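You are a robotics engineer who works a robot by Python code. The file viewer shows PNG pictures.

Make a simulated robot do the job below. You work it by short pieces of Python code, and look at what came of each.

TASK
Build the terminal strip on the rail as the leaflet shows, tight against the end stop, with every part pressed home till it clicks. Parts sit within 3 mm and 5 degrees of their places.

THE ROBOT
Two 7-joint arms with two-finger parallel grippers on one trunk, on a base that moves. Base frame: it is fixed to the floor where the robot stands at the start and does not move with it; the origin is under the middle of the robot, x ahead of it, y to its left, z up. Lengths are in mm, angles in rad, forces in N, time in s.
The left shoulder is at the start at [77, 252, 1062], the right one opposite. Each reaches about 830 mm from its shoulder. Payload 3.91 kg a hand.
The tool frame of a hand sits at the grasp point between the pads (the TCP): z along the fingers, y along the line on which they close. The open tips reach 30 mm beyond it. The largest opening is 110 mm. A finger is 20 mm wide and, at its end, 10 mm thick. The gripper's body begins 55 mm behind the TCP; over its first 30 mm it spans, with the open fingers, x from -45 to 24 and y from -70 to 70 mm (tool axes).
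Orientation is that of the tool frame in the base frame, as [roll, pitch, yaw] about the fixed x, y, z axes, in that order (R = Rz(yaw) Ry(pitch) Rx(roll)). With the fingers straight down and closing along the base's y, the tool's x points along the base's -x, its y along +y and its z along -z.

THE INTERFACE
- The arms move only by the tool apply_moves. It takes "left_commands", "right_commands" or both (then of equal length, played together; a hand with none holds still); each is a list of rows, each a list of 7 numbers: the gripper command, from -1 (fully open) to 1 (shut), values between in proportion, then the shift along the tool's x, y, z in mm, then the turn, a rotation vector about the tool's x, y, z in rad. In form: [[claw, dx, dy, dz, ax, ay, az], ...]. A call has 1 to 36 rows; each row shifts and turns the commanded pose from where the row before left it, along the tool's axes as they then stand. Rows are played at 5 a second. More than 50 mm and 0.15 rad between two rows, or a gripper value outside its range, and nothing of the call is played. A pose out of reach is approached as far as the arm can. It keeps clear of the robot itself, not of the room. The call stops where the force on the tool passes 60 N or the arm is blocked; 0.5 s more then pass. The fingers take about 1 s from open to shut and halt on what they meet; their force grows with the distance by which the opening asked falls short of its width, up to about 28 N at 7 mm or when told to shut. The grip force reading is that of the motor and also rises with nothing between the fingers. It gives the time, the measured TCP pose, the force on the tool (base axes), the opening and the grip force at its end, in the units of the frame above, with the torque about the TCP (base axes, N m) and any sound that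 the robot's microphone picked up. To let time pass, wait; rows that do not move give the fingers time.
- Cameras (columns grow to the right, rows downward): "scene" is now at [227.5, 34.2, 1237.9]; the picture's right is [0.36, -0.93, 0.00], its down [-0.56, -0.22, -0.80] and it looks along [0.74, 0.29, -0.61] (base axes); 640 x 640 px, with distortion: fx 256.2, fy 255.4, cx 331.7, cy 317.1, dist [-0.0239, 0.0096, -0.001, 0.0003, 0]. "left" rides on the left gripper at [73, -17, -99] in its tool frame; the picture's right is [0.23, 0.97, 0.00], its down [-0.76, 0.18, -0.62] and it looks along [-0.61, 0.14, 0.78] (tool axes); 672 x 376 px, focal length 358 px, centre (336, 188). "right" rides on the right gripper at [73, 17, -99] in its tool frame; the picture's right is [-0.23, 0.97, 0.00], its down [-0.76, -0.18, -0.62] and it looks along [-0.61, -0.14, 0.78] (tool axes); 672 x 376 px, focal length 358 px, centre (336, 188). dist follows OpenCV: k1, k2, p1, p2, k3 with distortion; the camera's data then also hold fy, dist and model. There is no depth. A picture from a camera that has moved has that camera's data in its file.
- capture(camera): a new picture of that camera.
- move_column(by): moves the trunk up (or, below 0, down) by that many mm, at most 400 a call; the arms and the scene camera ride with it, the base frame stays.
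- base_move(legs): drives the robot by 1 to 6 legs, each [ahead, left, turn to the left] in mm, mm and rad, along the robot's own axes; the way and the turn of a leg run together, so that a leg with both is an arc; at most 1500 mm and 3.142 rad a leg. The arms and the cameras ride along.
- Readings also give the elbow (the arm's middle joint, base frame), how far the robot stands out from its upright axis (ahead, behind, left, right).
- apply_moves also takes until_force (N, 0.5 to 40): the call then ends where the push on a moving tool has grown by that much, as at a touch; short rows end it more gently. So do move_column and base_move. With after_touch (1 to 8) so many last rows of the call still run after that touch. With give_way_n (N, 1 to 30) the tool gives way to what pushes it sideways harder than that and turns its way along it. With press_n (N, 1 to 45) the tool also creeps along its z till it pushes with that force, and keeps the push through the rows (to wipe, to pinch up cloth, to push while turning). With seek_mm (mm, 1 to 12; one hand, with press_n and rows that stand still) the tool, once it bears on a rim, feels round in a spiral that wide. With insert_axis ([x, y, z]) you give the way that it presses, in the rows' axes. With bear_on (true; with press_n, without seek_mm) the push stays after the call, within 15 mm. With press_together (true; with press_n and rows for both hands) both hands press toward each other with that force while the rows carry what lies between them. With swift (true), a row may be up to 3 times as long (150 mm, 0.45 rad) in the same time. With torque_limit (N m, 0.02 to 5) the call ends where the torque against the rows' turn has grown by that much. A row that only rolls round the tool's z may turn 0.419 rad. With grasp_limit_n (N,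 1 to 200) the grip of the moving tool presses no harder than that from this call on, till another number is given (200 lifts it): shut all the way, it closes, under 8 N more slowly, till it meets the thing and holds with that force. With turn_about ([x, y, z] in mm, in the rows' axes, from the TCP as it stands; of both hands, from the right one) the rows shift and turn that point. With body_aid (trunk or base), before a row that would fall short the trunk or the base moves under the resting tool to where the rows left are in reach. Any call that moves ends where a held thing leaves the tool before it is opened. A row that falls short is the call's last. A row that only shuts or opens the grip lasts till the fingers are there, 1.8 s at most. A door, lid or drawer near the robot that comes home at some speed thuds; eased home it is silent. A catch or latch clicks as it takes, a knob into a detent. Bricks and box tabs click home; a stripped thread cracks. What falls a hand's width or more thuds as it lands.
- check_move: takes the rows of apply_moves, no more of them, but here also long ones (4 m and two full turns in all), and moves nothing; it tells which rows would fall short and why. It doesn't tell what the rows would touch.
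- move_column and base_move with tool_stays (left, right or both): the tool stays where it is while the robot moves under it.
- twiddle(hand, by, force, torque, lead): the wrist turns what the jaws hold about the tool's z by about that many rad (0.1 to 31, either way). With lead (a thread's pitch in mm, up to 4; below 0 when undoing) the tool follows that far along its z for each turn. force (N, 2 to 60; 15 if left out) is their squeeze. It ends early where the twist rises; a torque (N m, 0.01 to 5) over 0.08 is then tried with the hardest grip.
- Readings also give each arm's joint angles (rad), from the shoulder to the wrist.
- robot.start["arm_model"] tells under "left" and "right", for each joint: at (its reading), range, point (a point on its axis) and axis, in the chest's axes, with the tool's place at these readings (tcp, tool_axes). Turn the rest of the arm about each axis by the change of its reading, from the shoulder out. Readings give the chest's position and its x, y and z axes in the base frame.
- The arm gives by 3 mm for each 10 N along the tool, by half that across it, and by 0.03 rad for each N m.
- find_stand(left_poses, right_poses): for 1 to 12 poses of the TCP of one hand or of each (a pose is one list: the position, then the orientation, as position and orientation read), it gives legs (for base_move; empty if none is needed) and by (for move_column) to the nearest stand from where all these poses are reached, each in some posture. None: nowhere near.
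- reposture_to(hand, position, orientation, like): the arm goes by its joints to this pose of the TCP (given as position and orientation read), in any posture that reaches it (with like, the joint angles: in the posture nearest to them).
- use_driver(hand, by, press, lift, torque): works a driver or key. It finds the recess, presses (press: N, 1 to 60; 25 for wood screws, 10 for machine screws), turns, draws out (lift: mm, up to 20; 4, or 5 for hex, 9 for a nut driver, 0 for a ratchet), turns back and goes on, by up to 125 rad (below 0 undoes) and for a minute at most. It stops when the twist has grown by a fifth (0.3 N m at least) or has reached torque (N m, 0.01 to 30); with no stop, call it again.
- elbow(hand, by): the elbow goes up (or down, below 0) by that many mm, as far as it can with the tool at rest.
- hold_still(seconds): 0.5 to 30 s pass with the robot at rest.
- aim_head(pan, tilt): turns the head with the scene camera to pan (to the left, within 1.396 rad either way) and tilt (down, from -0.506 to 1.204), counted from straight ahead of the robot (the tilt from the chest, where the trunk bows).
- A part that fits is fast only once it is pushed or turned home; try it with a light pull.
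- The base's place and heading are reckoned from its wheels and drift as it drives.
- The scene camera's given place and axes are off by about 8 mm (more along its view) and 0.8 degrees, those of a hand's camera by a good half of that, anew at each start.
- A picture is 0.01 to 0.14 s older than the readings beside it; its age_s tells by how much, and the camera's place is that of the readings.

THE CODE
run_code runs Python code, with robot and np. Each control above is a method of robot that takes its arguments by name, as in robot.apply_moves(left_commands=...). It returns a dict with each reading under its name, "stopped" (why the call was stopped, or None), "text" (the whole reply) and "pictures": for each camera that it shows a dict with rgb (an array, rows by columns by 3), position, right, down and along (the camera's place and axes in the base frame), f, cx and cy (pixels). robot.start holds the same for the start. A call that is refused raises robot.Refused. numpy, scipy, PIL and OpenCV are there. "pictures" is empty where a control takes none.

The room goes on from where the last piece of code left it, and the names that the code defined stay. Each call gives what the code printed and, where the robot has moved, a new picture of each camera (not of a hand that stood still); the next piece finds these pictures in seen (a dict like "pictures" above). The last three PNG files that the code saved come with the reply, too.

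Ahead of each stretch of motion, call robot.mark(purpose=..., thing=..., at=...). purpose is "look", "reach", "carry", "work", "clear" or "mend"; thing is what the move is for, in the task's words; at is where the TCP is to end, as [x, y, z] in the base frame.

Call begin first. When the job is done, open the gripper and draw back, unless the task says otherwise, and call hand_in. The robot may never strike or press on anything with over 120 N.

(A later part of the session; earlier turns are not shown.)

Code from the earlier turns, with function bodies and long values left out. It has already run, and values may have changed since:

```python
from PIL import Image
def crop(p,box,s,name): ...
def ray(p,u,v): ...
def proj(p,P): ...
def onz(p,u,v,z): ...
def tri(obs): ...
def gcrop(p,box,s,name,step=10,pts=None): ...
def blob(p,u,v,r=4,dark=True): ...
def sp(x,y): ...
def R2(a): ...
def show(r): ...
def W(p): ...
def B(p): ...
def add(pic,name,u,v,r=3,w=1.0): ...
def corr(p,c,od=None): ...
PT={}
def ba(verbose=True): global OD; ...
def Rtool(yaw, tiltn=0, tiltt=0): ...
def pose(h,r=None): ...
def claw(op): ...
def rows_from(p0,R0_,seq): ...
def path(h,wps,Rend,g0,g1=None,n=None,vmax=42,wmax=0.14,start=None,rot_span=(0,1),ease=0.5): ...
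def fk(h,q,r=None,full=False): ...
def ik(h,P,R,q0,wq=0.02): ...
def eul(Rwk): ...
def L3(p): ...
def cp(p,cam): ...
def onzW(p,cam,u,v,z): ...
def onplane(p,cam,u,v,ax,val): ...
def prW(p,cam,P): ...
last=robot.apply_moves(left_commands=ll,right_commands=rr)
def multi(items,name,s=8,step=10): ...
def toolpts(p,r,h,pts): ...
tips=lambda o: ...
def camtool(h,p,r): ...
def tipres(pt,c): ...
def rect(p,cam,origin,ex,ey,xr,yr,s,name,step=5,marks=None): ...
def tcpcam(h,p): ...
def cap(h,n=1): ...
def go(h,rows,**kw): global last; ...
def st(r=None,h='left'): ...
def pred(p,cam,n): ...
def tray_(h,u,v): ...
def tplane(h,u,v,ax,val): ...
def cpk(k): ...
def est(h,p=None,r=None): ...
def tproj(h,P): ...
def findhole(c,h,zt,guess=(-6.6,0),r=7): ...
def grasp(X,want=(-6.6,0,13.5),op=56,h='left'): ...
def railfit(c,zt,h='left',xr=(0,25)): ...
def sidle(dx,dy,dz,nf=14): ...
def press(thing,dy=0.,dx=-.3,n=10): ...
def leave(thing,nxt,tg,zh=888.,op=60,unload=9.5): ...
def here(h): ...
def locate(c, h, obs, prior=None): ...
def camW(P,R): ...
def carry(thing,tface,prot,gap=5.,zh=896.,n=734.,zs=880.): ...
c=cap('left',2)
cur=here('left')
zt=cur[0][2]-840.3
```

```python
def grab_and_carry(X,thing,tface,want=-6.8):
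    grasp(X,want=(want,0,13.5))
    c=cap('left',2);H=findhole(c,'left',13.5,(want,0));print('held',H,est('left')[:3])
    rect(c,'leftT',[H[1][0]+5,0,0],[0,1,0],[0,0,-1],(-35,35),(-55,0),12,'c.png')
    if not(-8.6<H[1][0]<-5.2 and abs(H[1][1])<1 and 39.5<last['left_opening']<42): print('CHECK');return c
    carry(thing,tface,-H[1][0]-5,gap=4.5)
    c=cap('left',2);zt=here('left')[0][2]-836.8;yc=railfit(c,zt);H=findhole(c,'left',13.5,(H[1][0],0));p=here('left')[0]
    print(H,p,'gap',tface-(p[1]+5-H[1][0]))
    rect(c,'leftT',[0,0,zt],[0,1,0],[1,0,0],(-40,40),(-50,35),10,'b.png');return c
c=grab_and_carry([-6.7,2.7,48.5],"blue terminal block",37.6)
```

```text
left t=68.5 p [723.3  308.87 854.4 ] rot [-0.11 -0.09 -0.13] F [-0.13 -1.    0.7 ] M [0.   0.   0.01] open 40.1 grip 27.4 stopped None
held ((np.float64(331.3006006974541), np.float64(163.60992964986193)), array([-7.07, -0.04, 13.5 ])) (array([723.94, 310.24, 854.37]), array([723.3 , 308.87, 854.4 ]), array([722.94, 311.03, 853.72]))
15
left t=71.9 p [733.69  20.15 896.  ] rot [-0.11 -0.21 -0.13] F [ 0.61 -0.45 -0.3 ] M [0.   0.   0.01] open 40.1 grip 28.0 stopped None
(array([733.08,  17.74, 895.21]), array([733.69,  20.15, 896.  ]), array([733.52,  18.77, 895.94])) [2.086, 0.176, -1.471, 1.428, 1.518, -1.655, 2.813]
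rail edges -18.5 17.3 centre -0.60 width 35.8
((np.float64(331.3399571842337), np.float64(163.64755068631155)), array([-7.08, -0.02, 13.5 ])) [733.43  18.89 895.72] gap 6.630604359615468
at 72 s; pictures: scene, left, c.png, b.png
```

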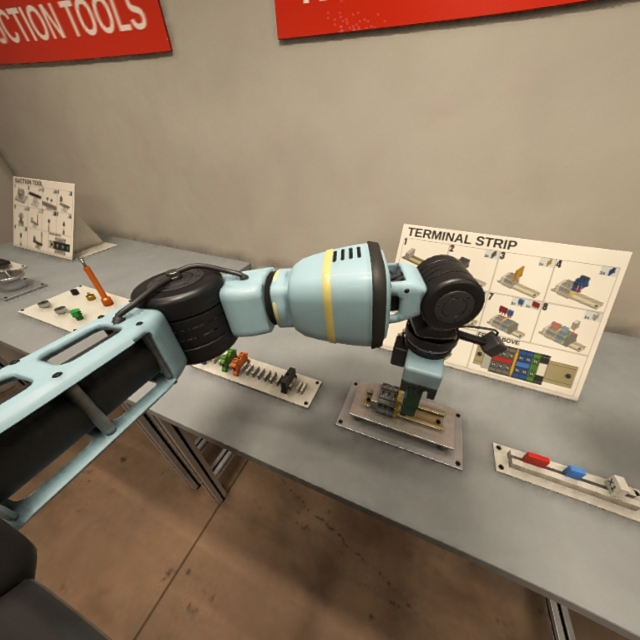

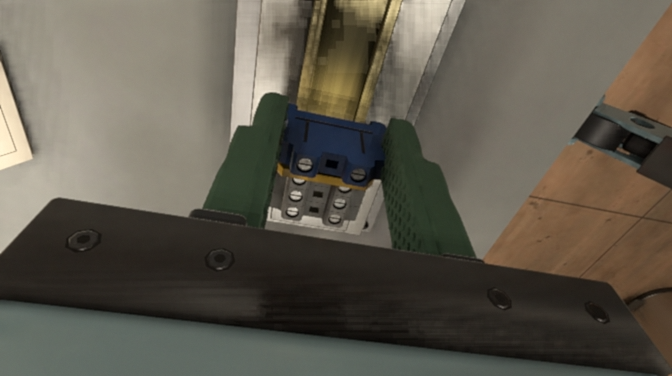

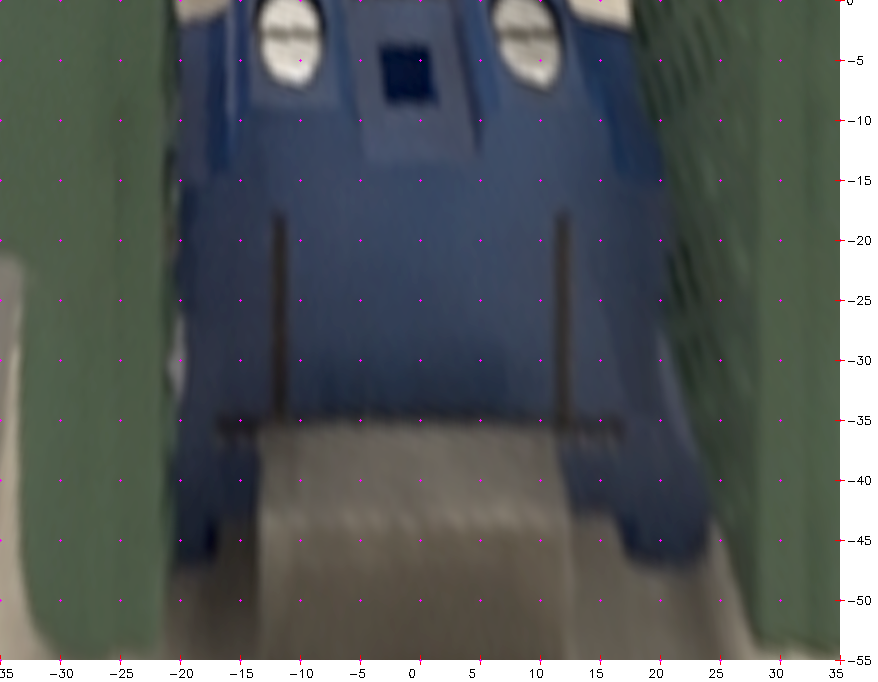

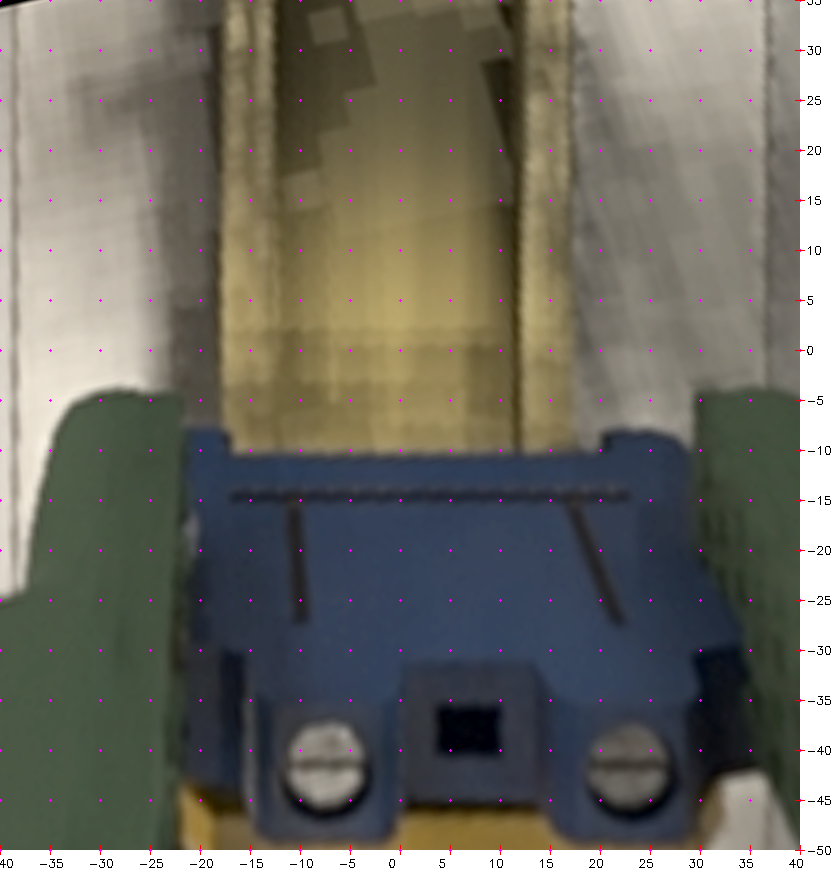

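```python
def seat(thing,dx,dy,dz,tface,reach):
    c=sidle(dx,dy,dz);p=here('left')[0];yc=railfit(c,p[2]-836.8)+.2
    ok=last['stopped'] and abs(yc)<.9 and abs(p[1]+reach-tface)<1.6
    print('touch face at',p[1]+reach,'yc',yc,'ok',bool(ok))
    if ok: c=press(thing,yc,-.35)
    return c
c=seat("blue terminal block",-4.2,-.4,8.2,37.6,12.1)
print([findhole(c,'left',13.5,(gx,0),r)[1] for gx,r in((-7,6),(-31,5),(-41,5))])
```

```text
left t=72.8 p [733.53  24.7  887.6 ] rot [-0.11 -0.09 -0.13] F [0.17 0.27 0.1 ] M [-0.02  0.    0.02] open 40.1 grip 28.0 stopped None
left t=74.5 p [734.55  25.08 886.5 ] rot [-0.11 -0.09 -0.13] F [-0.14 -0.58  0.4 ] M [-0.01  0.04  0.03] open 40.1 grip 27.9 stopped stopped in row 6 (left hand): the force on the tool changed by as much as was asked; the commanded pose now lies on the row's line, as far along as the tool got
    ["stopped in row 6 (left hand): the force on the tool changed by as much as was asked; the commanded pose now lies on the row's line, as far along as the tool got"]
(array([734.15,  25.51, 885.4 ]), array([734.55,  25.08, 886.5 ]), array([734.37,  26.75, 886.36]))
rail edges -17.4 18.0 centre 0.30 width 35.4
rail edges -17.4 18.0 centre 0.30 width 35.4
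touch face at 37.88104346175448 yc 0.5000000000004305 ok True
left t=77.0 p [734.01  25.41 879.8 ] rot [-0.06 -0.21 -0.13] F [ 0.72 -1.3  19.7 ] M [ 0.13  0.1  -0.01] open 40.1 grip 27.4 stopped None
    ['heard: pop, snap']
(array([733.96,  23.64, 877.93]), array([734.01,  25.41, 879.8 ]), array([732.59,  25.28, 879.5 ]))
[array([-10.24,  -2.13,  13.5 ]), array([-31.85,  -0.07,  13.5 ]), array([-42.06,  -0.06,  13.5 ])]
at 77 s; pictures: scene, left, b.png, a.png
```

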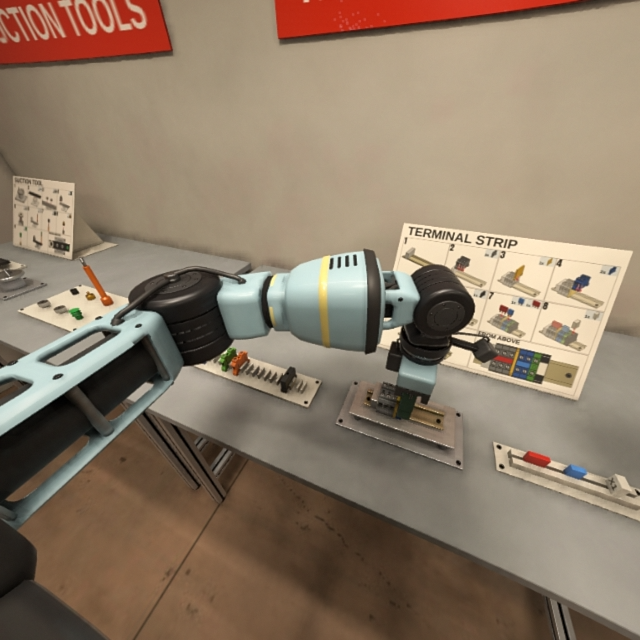

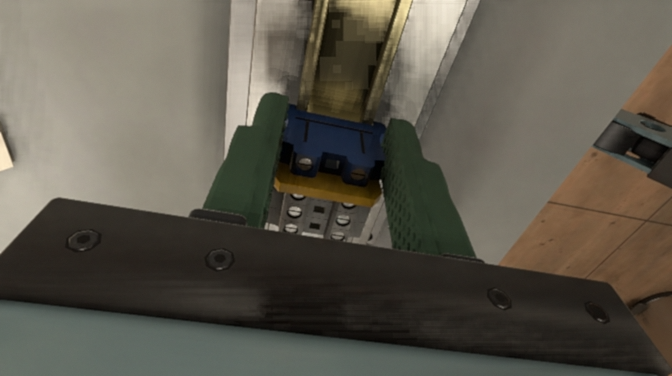

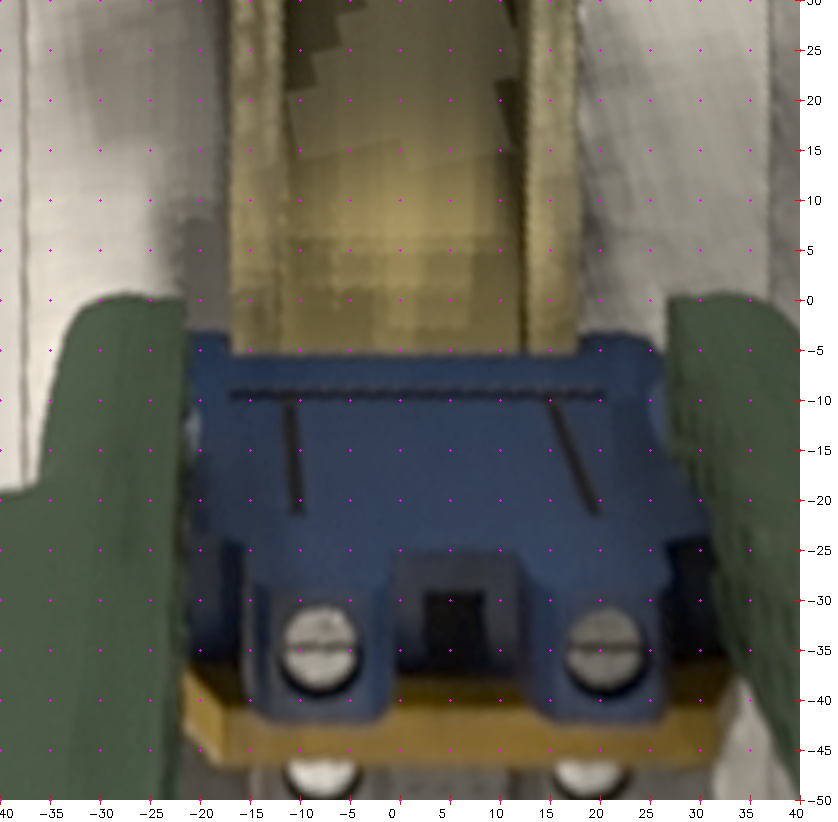

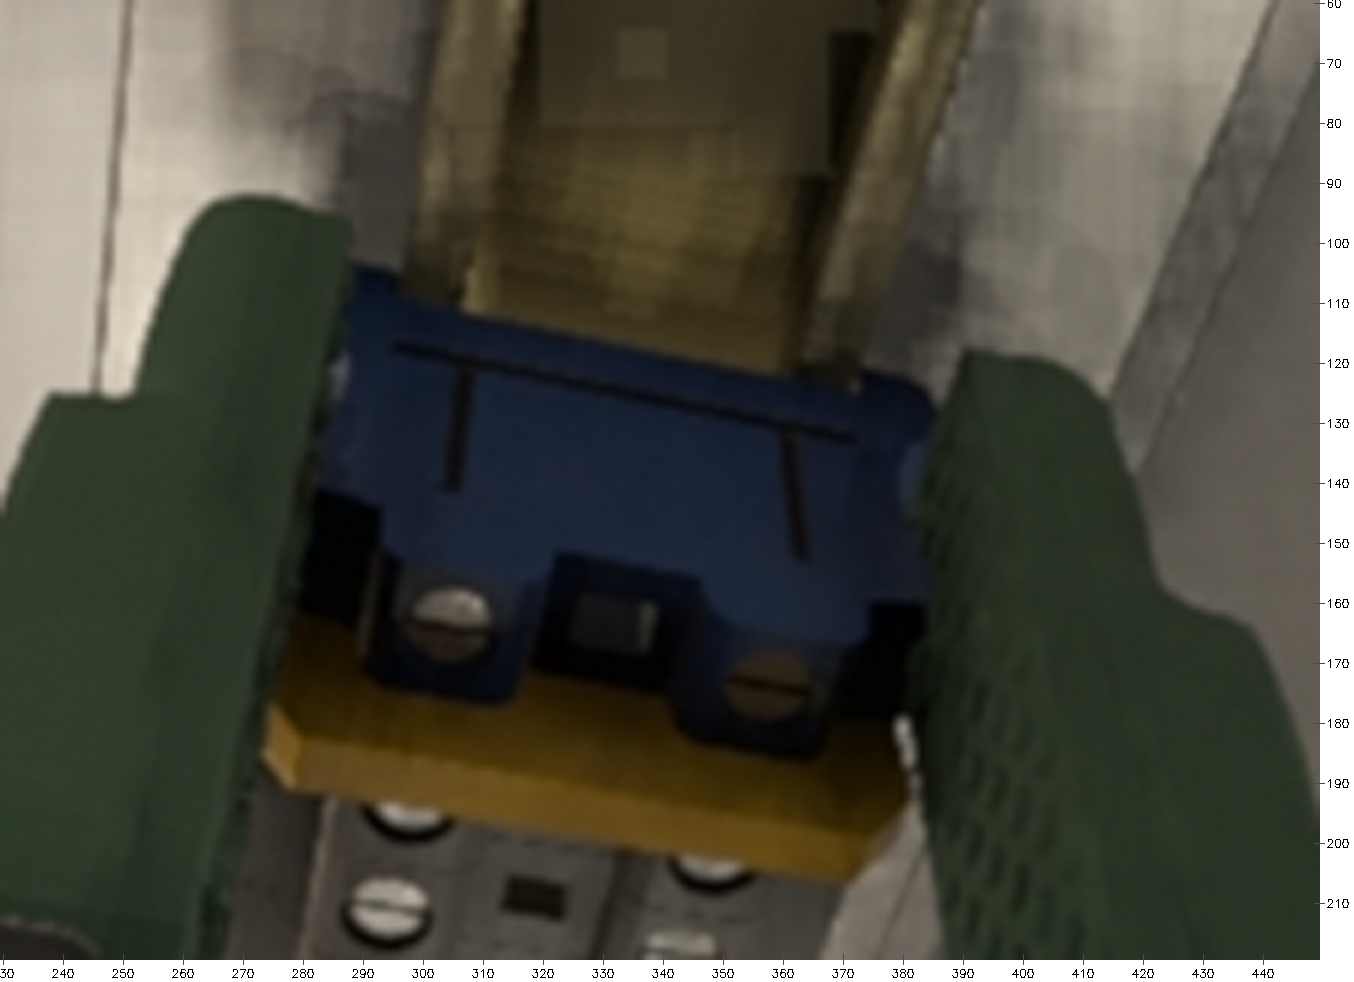

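```python
c=cap('left',4);cB=c
print(last['text'])
print('screws',[tplane('left',u,v,2,9.6) for u,v in((304.7,163.7),(357.3,173.7),(294,211.3))])
print('hole',tplane('left',331,163.8,2,13.5))
for u,v in ((279.8,182.6),(372.3,198),(278.5,190.8),(369.8,206.5)): print('plate',tplane('left',u,v,2,3.3))
a=rect(c,'leftT',[-12.2,0,0],[0,1,0],[0,0,-1],(-30,30),(-30,15),12,None)
b=rect(c,'leftT',[0,0,3.3],[0,1,0],[1,0,0],(-30,30),(-40,5),12,None)
Image.fromarray(np.hstack([a,b])).save('c.png')
s=cap('scene',4);gcrop(s,(350,370,440,430),12,'a.png',10)
```

```text
clock: 77.0
left_position: [708.5, 193.5, 879.8]
left_orientation: [-3.138, -0.001, -1.341]
left_ft_force: [1.0, -1.1, 19.7]
left_moment: [0.1, 0.13, -0.01]
left_opening: 40.1
left_grip_force: 27.4
left_joint angles: [2.079, 0.194, -1.503, 1.44, 1.515, -1.62, 2.81]
left_elbow: [519.6, 437.3, 1055.2]
right_position: [719.5, -92.8, 1040.4]
right_orientation: [3.136, 0.003, 1.801]
right_ft_force: [-0.4, 0.6, -0.1]
right_moment: [0.01, 0.0, -0.01]
right_opening: 69.9
right_grip_force: 0.1
right_joint angles: [2.576, 0.927, -1.66, 1.843, -1.241, 1.758, -0.634]
right_elbow: [577.6, -359.1, 1163.8]
left joints allow a turn about the tool's z of: [5.76, -0.175]
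trunk travel left (down, up): [-331.0, 183.0]
robot x, y, heading: [186.9, 61.4, 0.232]
stands out: [591.0, 311.0, 350.0, 570.0]
chest position: [244.7, 77.1, 1079.3]
chest axes: [[0.8266, 0.1971, -0.5271], [-0.2319, 0.9727, 0.0001], [0.5128, 0.1221, 0.8498]]
head pan, tilt: [0.368, 0.651]
heard: pop, snap
screws [array([ -6.7 , -10.44,   9.6 ]), array([-6.82, 10.25,  9.6 ]), array([-31.76, -10.61,   9.6 ])]
hole [-7.18 -0.13 13.5 ]
plate [-12.79 -18.38   3.3 ]
plate [-12.38  17.43   3.3 ]
plate [-16.82 -18.34   3.3 ]
plate [-16.82  17.73   3.3 ]
at 77 s; pictures: c.png, a.png
```

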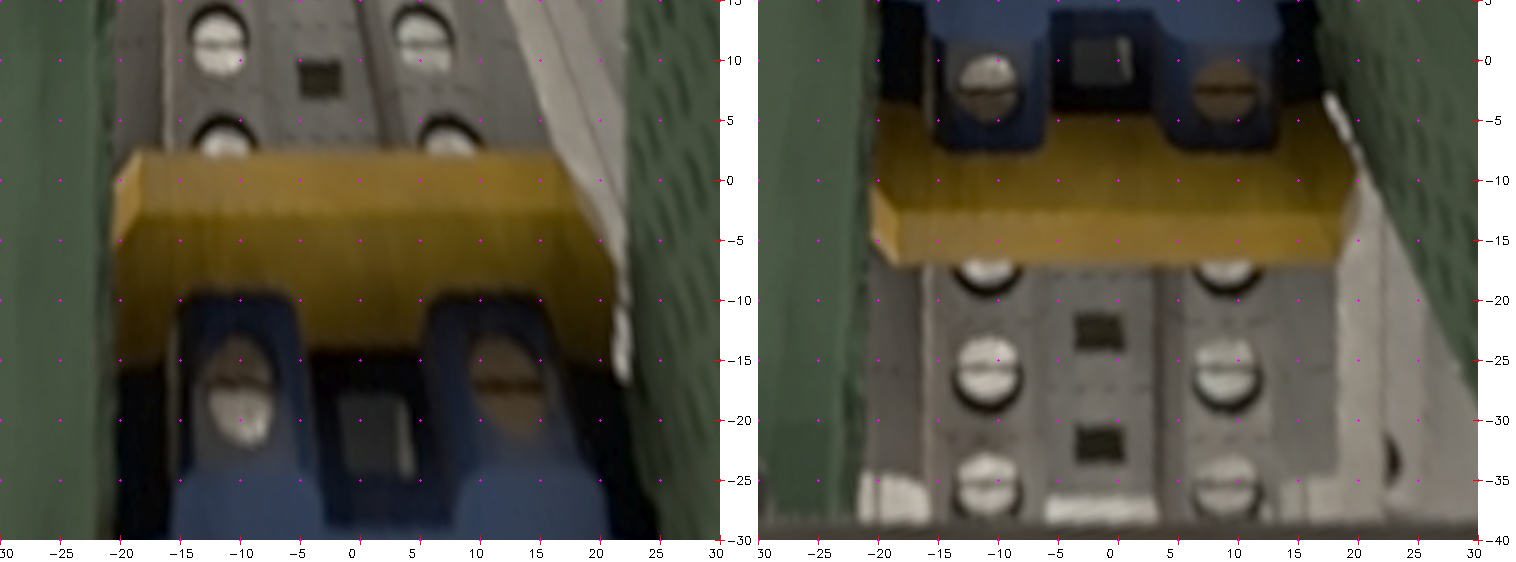

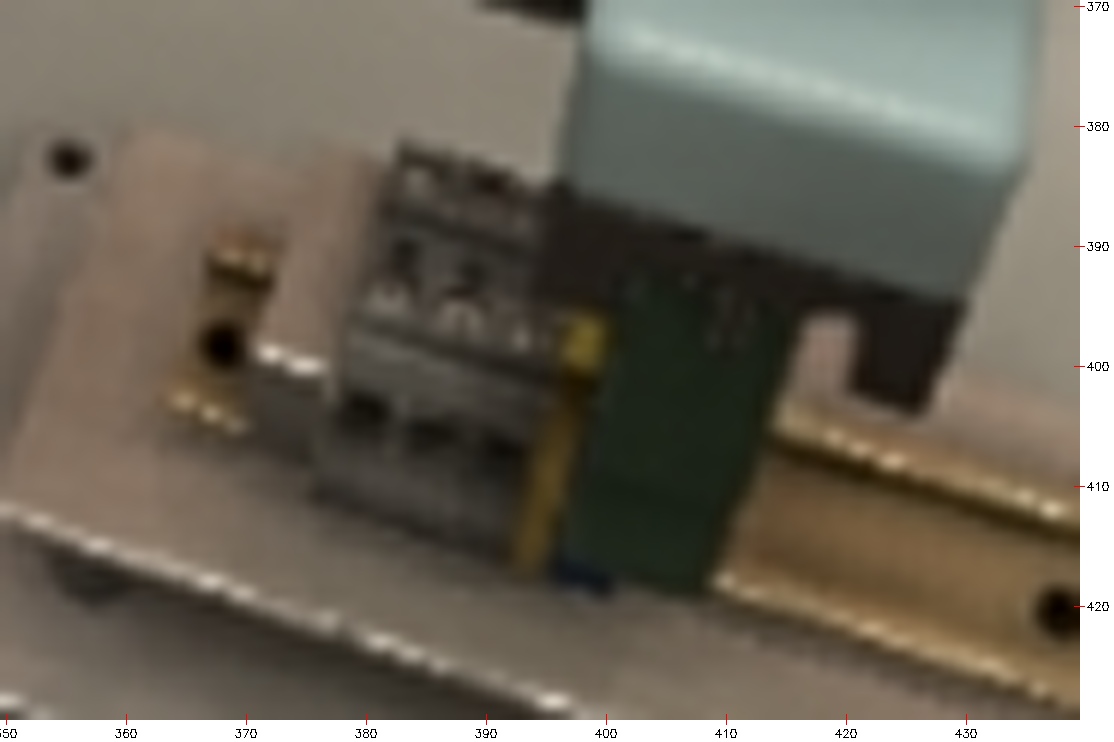

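```python
go('left',[[1,0,0,-7,0,0,0],[1,0,0,-4,0,0,0],[1,0,0,-2,0,0,0],[1,0,0,0,0,0,0],[1,0,0,0,0,0,0]])
c=cap('left',3);print(est('left')[:3]);gcrop(c,(230,60,450,230),6,'a.png',10)
print([findhole(c,'left',13.5,(gx,0),r)[1] for gx,r in((-31,5),(-41,5))])
```

```text
left t=78.1 p [734.13  25.49 879.8 ] rot [-0.29  0.03 -0.13] F [-0.55 -4.08 -4.9 ] M [-0.11 -0.05  0.07] open 40.1 grip 27.8 stopped None
(array([734.09,  23.61, 877.92]), array([734.13,  25.49, 879.8 ]), array([734.53,  24.72, 879.88]))
[array([-31.86,   0.  ,  13.5 ]), array([-42.03,  -0.02,  13.5 ])]
at 78 s; pictures: scene, a.png
```

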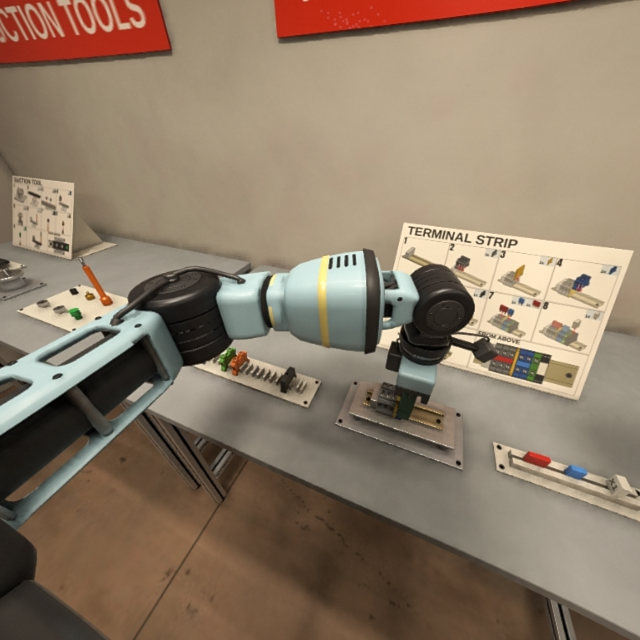

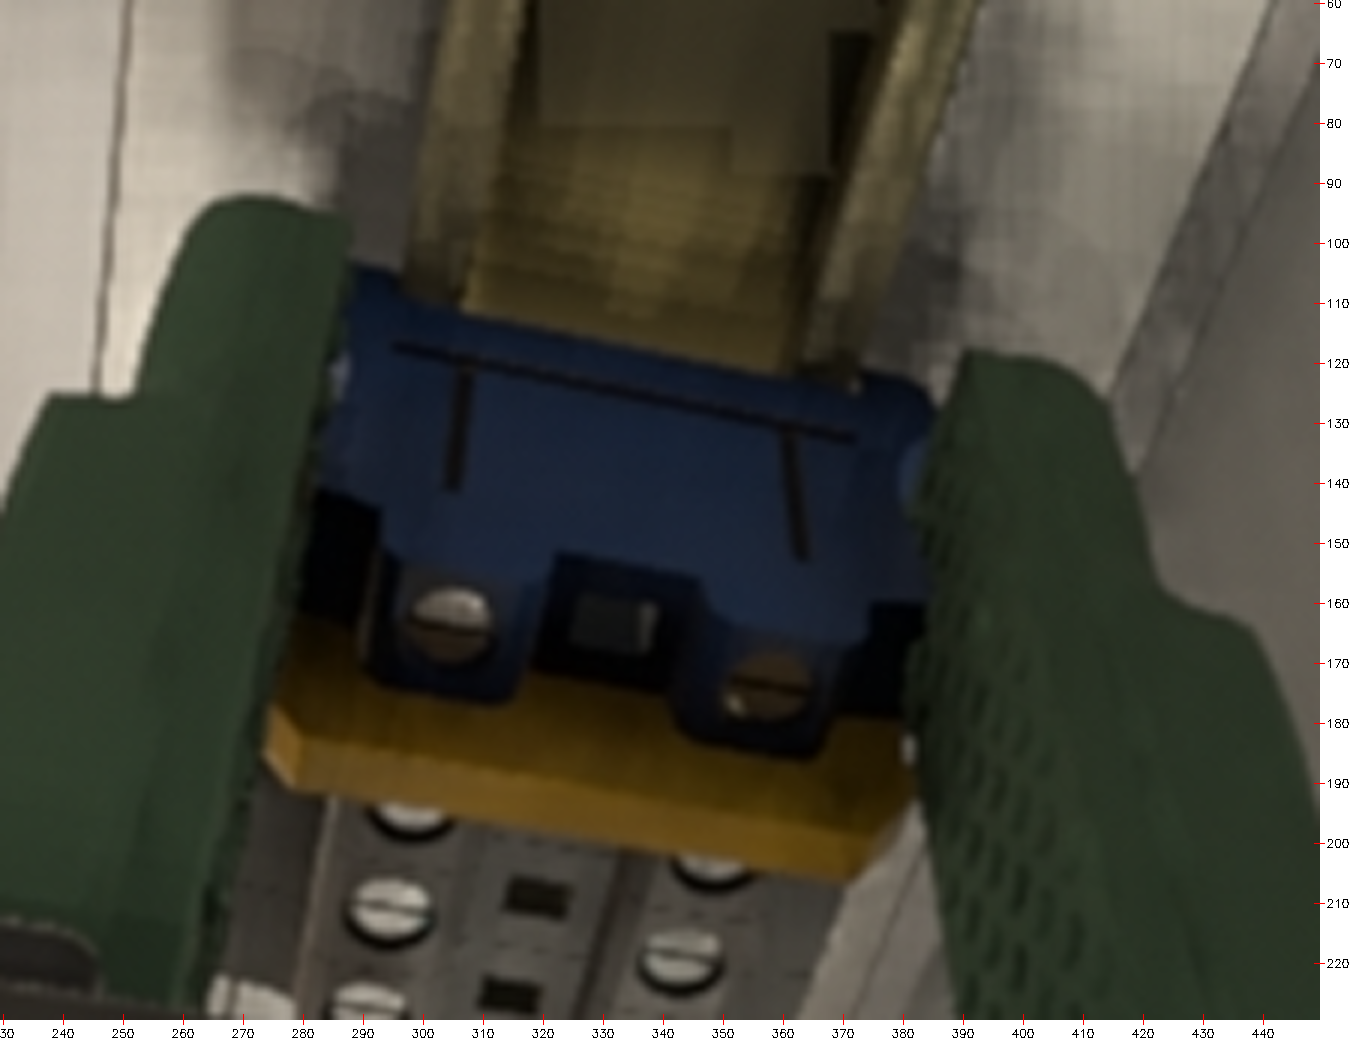

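```python
robot.mark(purpose="mend",thing="yellow partition plate",at=L3(B([734.2,34.5,895])))
g=claw(56)
go('left',[[g,0,0,0,0,0,0],[g,0,-.2,-9,0,0,0],[g,-5,0,-5.3,0,0,0],[g,-4,0,0,0,0,0]])
c=cap('left',3);print(est('left')[:3]);zt=here('left')[0][2]-876.4;print(zt)
rect(c,'leftT',[0,0,zt],[0,1,0],[1,0,0],(-35,35),(-40,25),12,'b.png');
```

```text
left t=79.9 p [733.87  35.72 898.1 ] rot [-0.29 -0.09 -0.13] F [ 0.25 -0.26  0.5 ] M [-0.01 -0.01 -0.01] open 56.5 grip 0.1 stopped None
(array([733.17,  35.16, 898.92]), array([733.87,  35.72, 898.1 ]), array([735.21,  34.86, 898.37]))
22.06301592413479
at 80 s; pictures: scene, left, b.png
```

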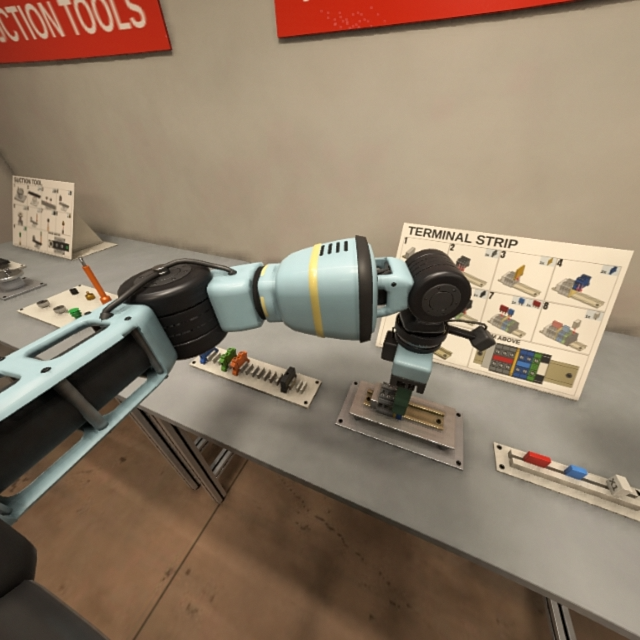

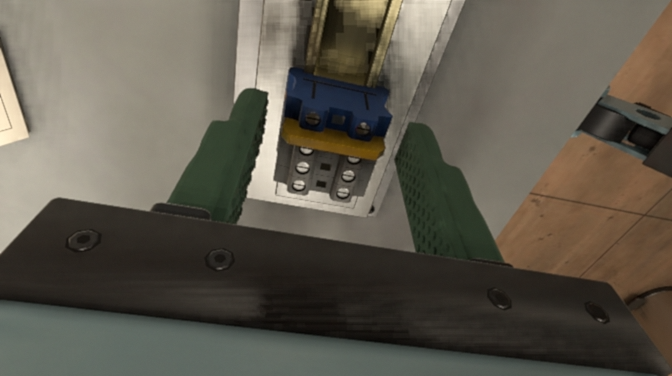

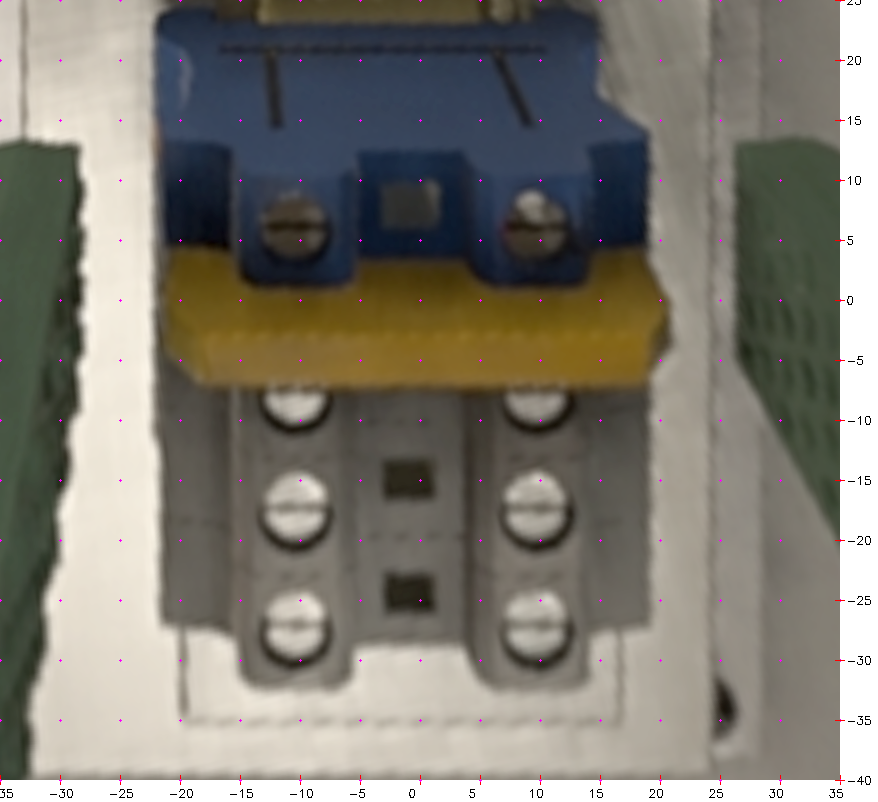

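```python
go('left',[[g,0,.1,2.6,0,0,0],[g,0,0,0,0,0,0],[1,0,0,0,0,0,0]])
c0=cap('left',2);print(est('left')[:3])
go('left',[[1,0,0,-1.3,0,0,0],[1,0,0,-1.3,0,0,0],[1,0,0,0,0,0,0],[1,0,0,0,0,0,0]])
c=cap('left',2);print(est('left')[:3])
multi([(c0,(260,70,410,220)),(c,(260,70,410,220))],'a.png',s=5)
```

```text
left t=81.4 p [734.06  34.75 894.5 ] rot [ 0.06  0.15 -0.13] F [-0.02 -0.1  -0.4 ] M [0.   0.   0.02] open 42.6 grip 27.7 stopped None
(array([734.49,  34.36, 893.83]), array([734.06,  34.75, 894.5 ]), array([734.13,  34.11, 894.29]))
left t=82.3 p [734.22  35.43 896.  ] rot [ 0.06  0.15 -0.13] F [0.22 0.05 0.7 ] M [ 0.    0.01 -0.01] open 42.6 grip 27.5 stopped None
(array([734.65,  34.54, 895.9 ]), array([734.22,  35.43, 896.  ]), array([734.7 ,  34.43, 895.84]))
at 82 s; pictures: scene, left, a.png
```

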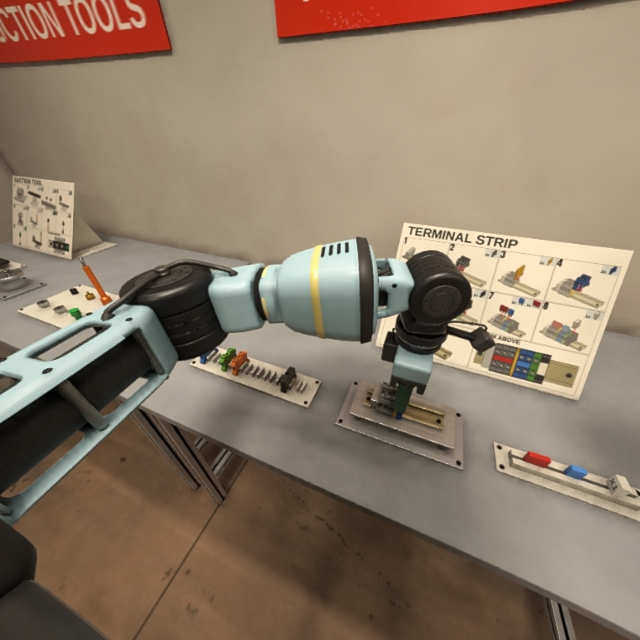

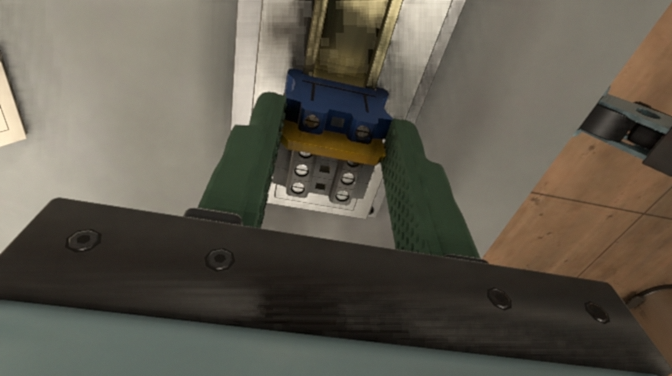

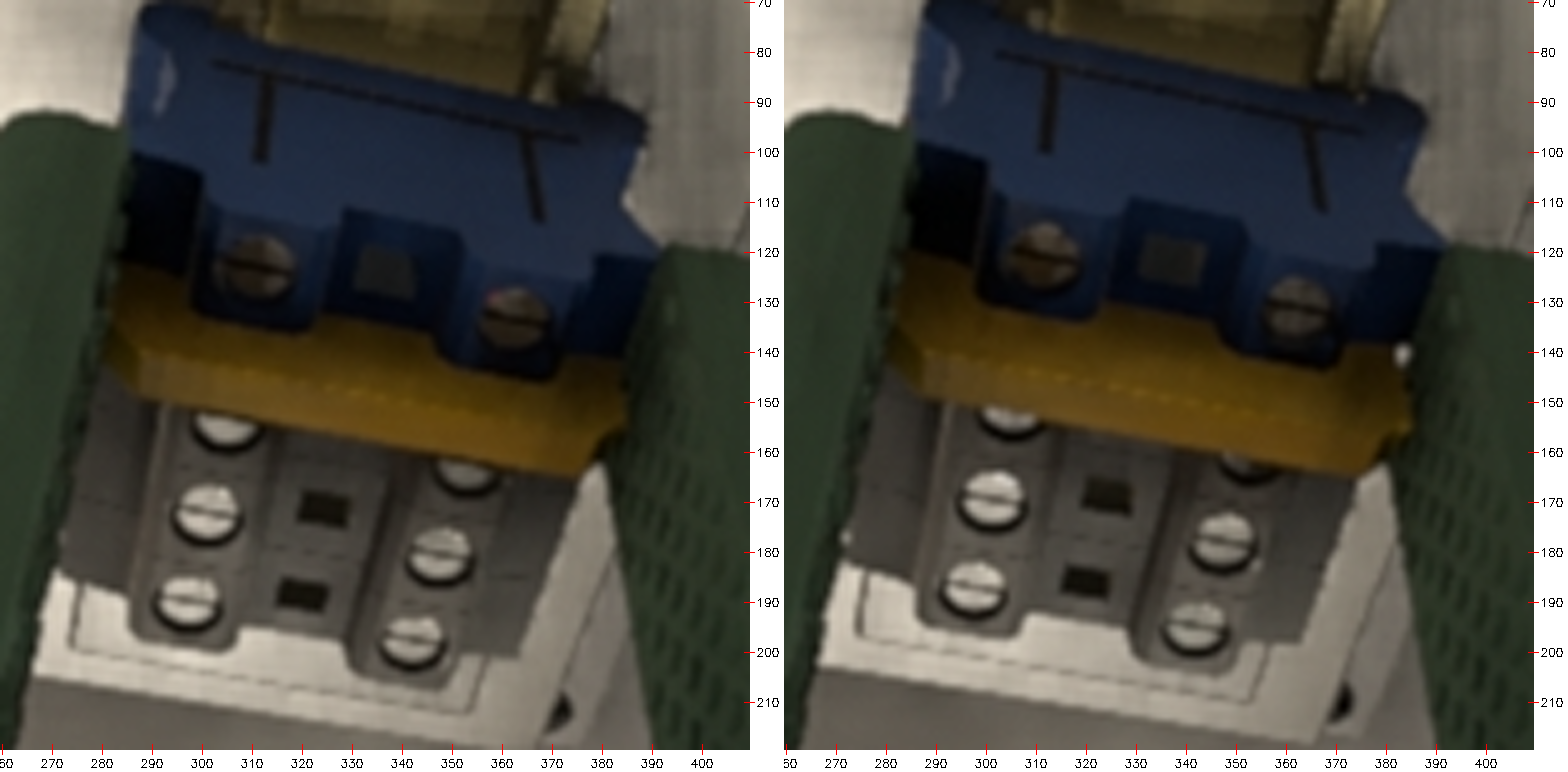

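```python
robot.mark(purpose="mend",thing="yellow partition plate",at=L3(B([734.2,34.5,894])))
go('left',[[1,0,0,1.5,0,0,0]]*8,until_force=22.)
c=cap('left',2);print(est('left')[:3])
multi([(c0,(260,70,410,220)),(c,(260,70,410,220))],'a.png',s=5)
```

```text
left t=84.1 p [734.34  35.1  894.1 ] rot [-0.11 -0.09 -0.18] F [ 1.18  0.65 18.3 ] M [ 0.05  0.13 -0.03] open 42.8 grip 27.1 stopped None
    ['heard: snap']
(array([733.68,  32.83, 892.98]), array([734.34,  35.1 , 894.1 ]), array([734.53,  34.78, 894.5 ]))
at 84 s; pictures: scene, a.png
```

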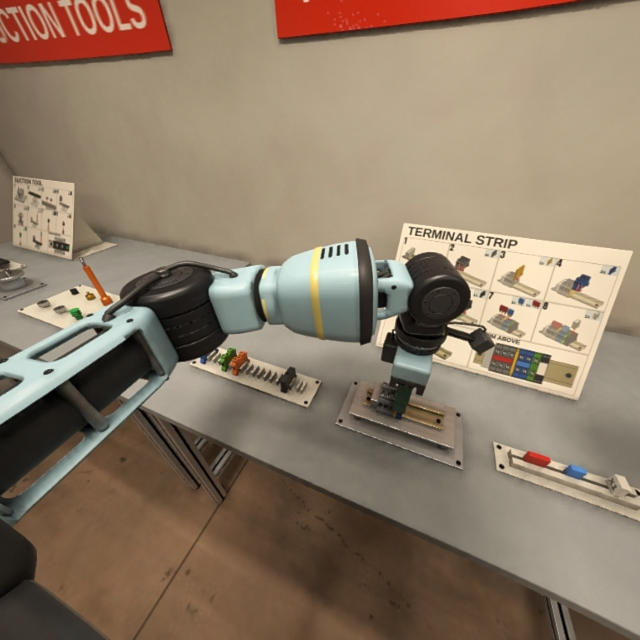

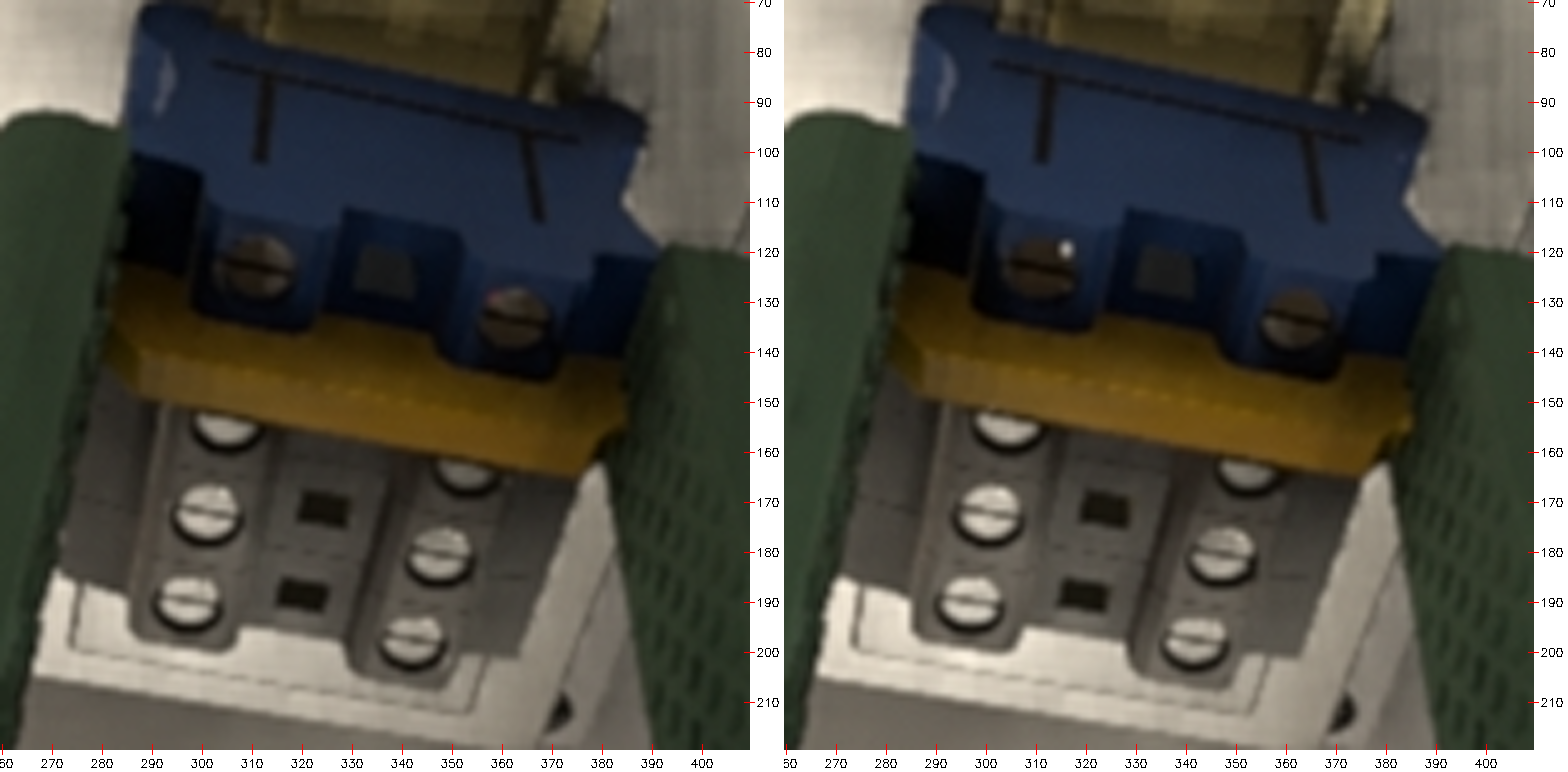

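```python
def leave(thing,nxt,tg,zh=888.,op=60,unload=9.5):
    p=here('left')[0];g=claw(op)
    robot.mark(purpose="clear",thing=thing,at=L3(B([p[0],p[1],912])))
    go('left',[[1,0,0,-unload,0,0,0],[g,0,0,0,0,0,0]])
    if 'pop' in last['text']: print('POP');return False
    cur=here('left');p=cur[0]
    robot.mark(purpose="reach",thing=nxt,at=L3(B(tg)))
    rows=path('left',[[p[0],p[1],912],[p[0],p[1]+25,930],[729,(p[1]+tg[1])/2,927],[tg[0],tg[1]-25,905],[tg[0],tg[1],zh]],cur[1],g,start=cur,vmax=45,ease=.8)
    print(len(rows));go('left',rows);print(est('left')[:3],last['left_joint angles']);return True
if leave("yellow partition plate","blue terminal block",np.array([725.,467.-7.6,854.]),unload=9.3):
    c=cap('left',2);cur=here('left');zt=cur[0][2]-840.3;print(zt)
    for gx in (-6,54): print(findhole(c,'left',zt,(gx,0.3),6))
    rect(c,'leftT',[0,0,zt],[0,1,0],[1,0,0],(-35,35),(-45,50),8,'b.png');
```

```text
left t=84.8 p [733.95  35.19 893.2 ] rot [-0.11 -0.21 -0.18] F [-0.39  0.09 -0.3 ] M [-0.01 -0.04  0.02] open 59.3 grip 0.1 stopped None
15
left t=88.3 p [727.26 459.6  890.5 ] rot [-0.11 -0.09 -0.18] F [-0.39  0.09 -0.2 ] M [-0.    0.03  0.01] open 59.3 grip 0.1 stopped None
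(array([726.96, 459.18, 891.03]), array([727.26, 459.6 , 890.5 ]), array([727.26, 460.25, 890.65])) [2.037, 1.152, -1.379, 1.6, 1.536, -1.672, 2.007]
50.42382493983371
((np.float64(334.3814417516444), np.float64(120.52881296075574)), array([-7.61,  1.45, 50.42]))
((np.float64(371.98895314057825), np.float64(-35.913020937188435)), array([57.26,  0.58, 50.42]))
at 88 s; pictures: scene, left, b.png
```

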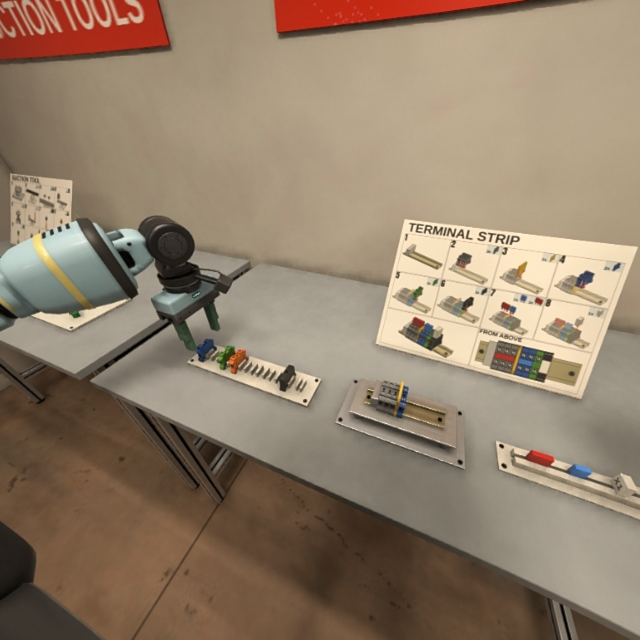

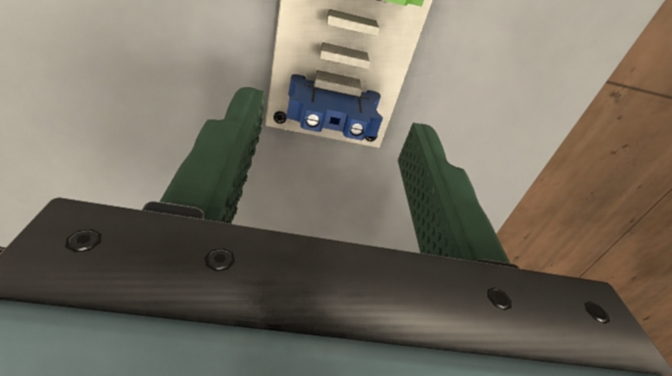

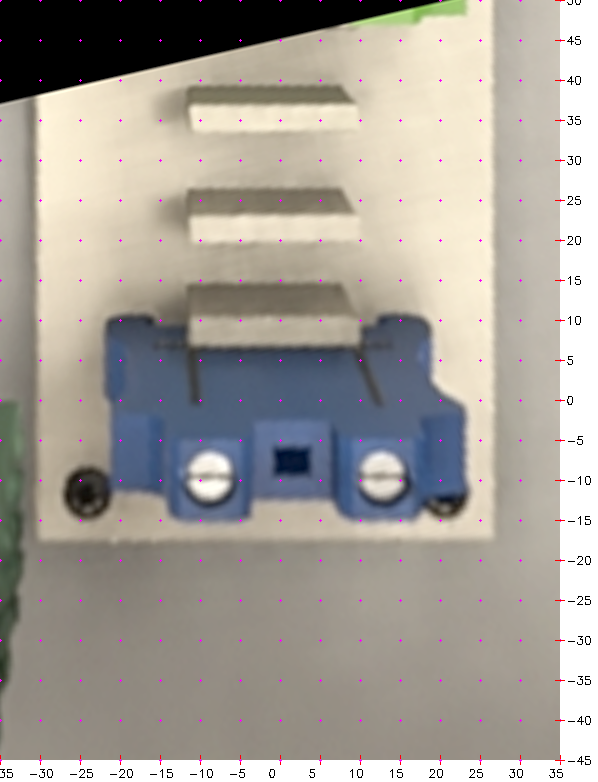

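```python
c=grab_and_carry([-7.3,1.4,49.9],"blue terminal block",27.2,want=-7.2)
```

```text
left t=90.2 p [727.   458.53 853.8 ] rot [-0.11  0.03 -0.18] F [-0.33 -0.95  0.7 ] M [ 0.02 -0.    0.02] open 40.3 grip 28.1 stopped None
held ((np.float64(330.9848181818182), np.float64(166.8051818181818)), array([-8.59,  0.18, 13.5 ])) (array([725.78, 458.68, 852.56]), array([727.  , 458.53, 853.8 ]), array([725.51, 457.96, 854.78]))
21
left t=94.8 p [731.42  10.1  894.2 ] rot [-0.11  0.03 -0.18] F [-0.24 -0.56 -0.2 ] M [ 0.01 -0.01  0.02] open 40.3 grip 28.0 stopped None
(array([729.13,   8.83, 894.72]), array([731.42,  10.1 , 894.2 ]), array([731.28,  10.99, 893.43])) [2.075, 0.147, -1.438, 1.41, 1.499, -1.684, 2.822]
rail edges -21.0 14.6 centre -3.20 width 35.6
((np.float64(330.8269252201048), np.float64(166.7500975147665)), array([-8.58,  0.11, 13.5 ])) [730.61   9.97 894.12] gap 3.644609532619338
at 95 s; pictures: scene, left, c.png, b.png
```

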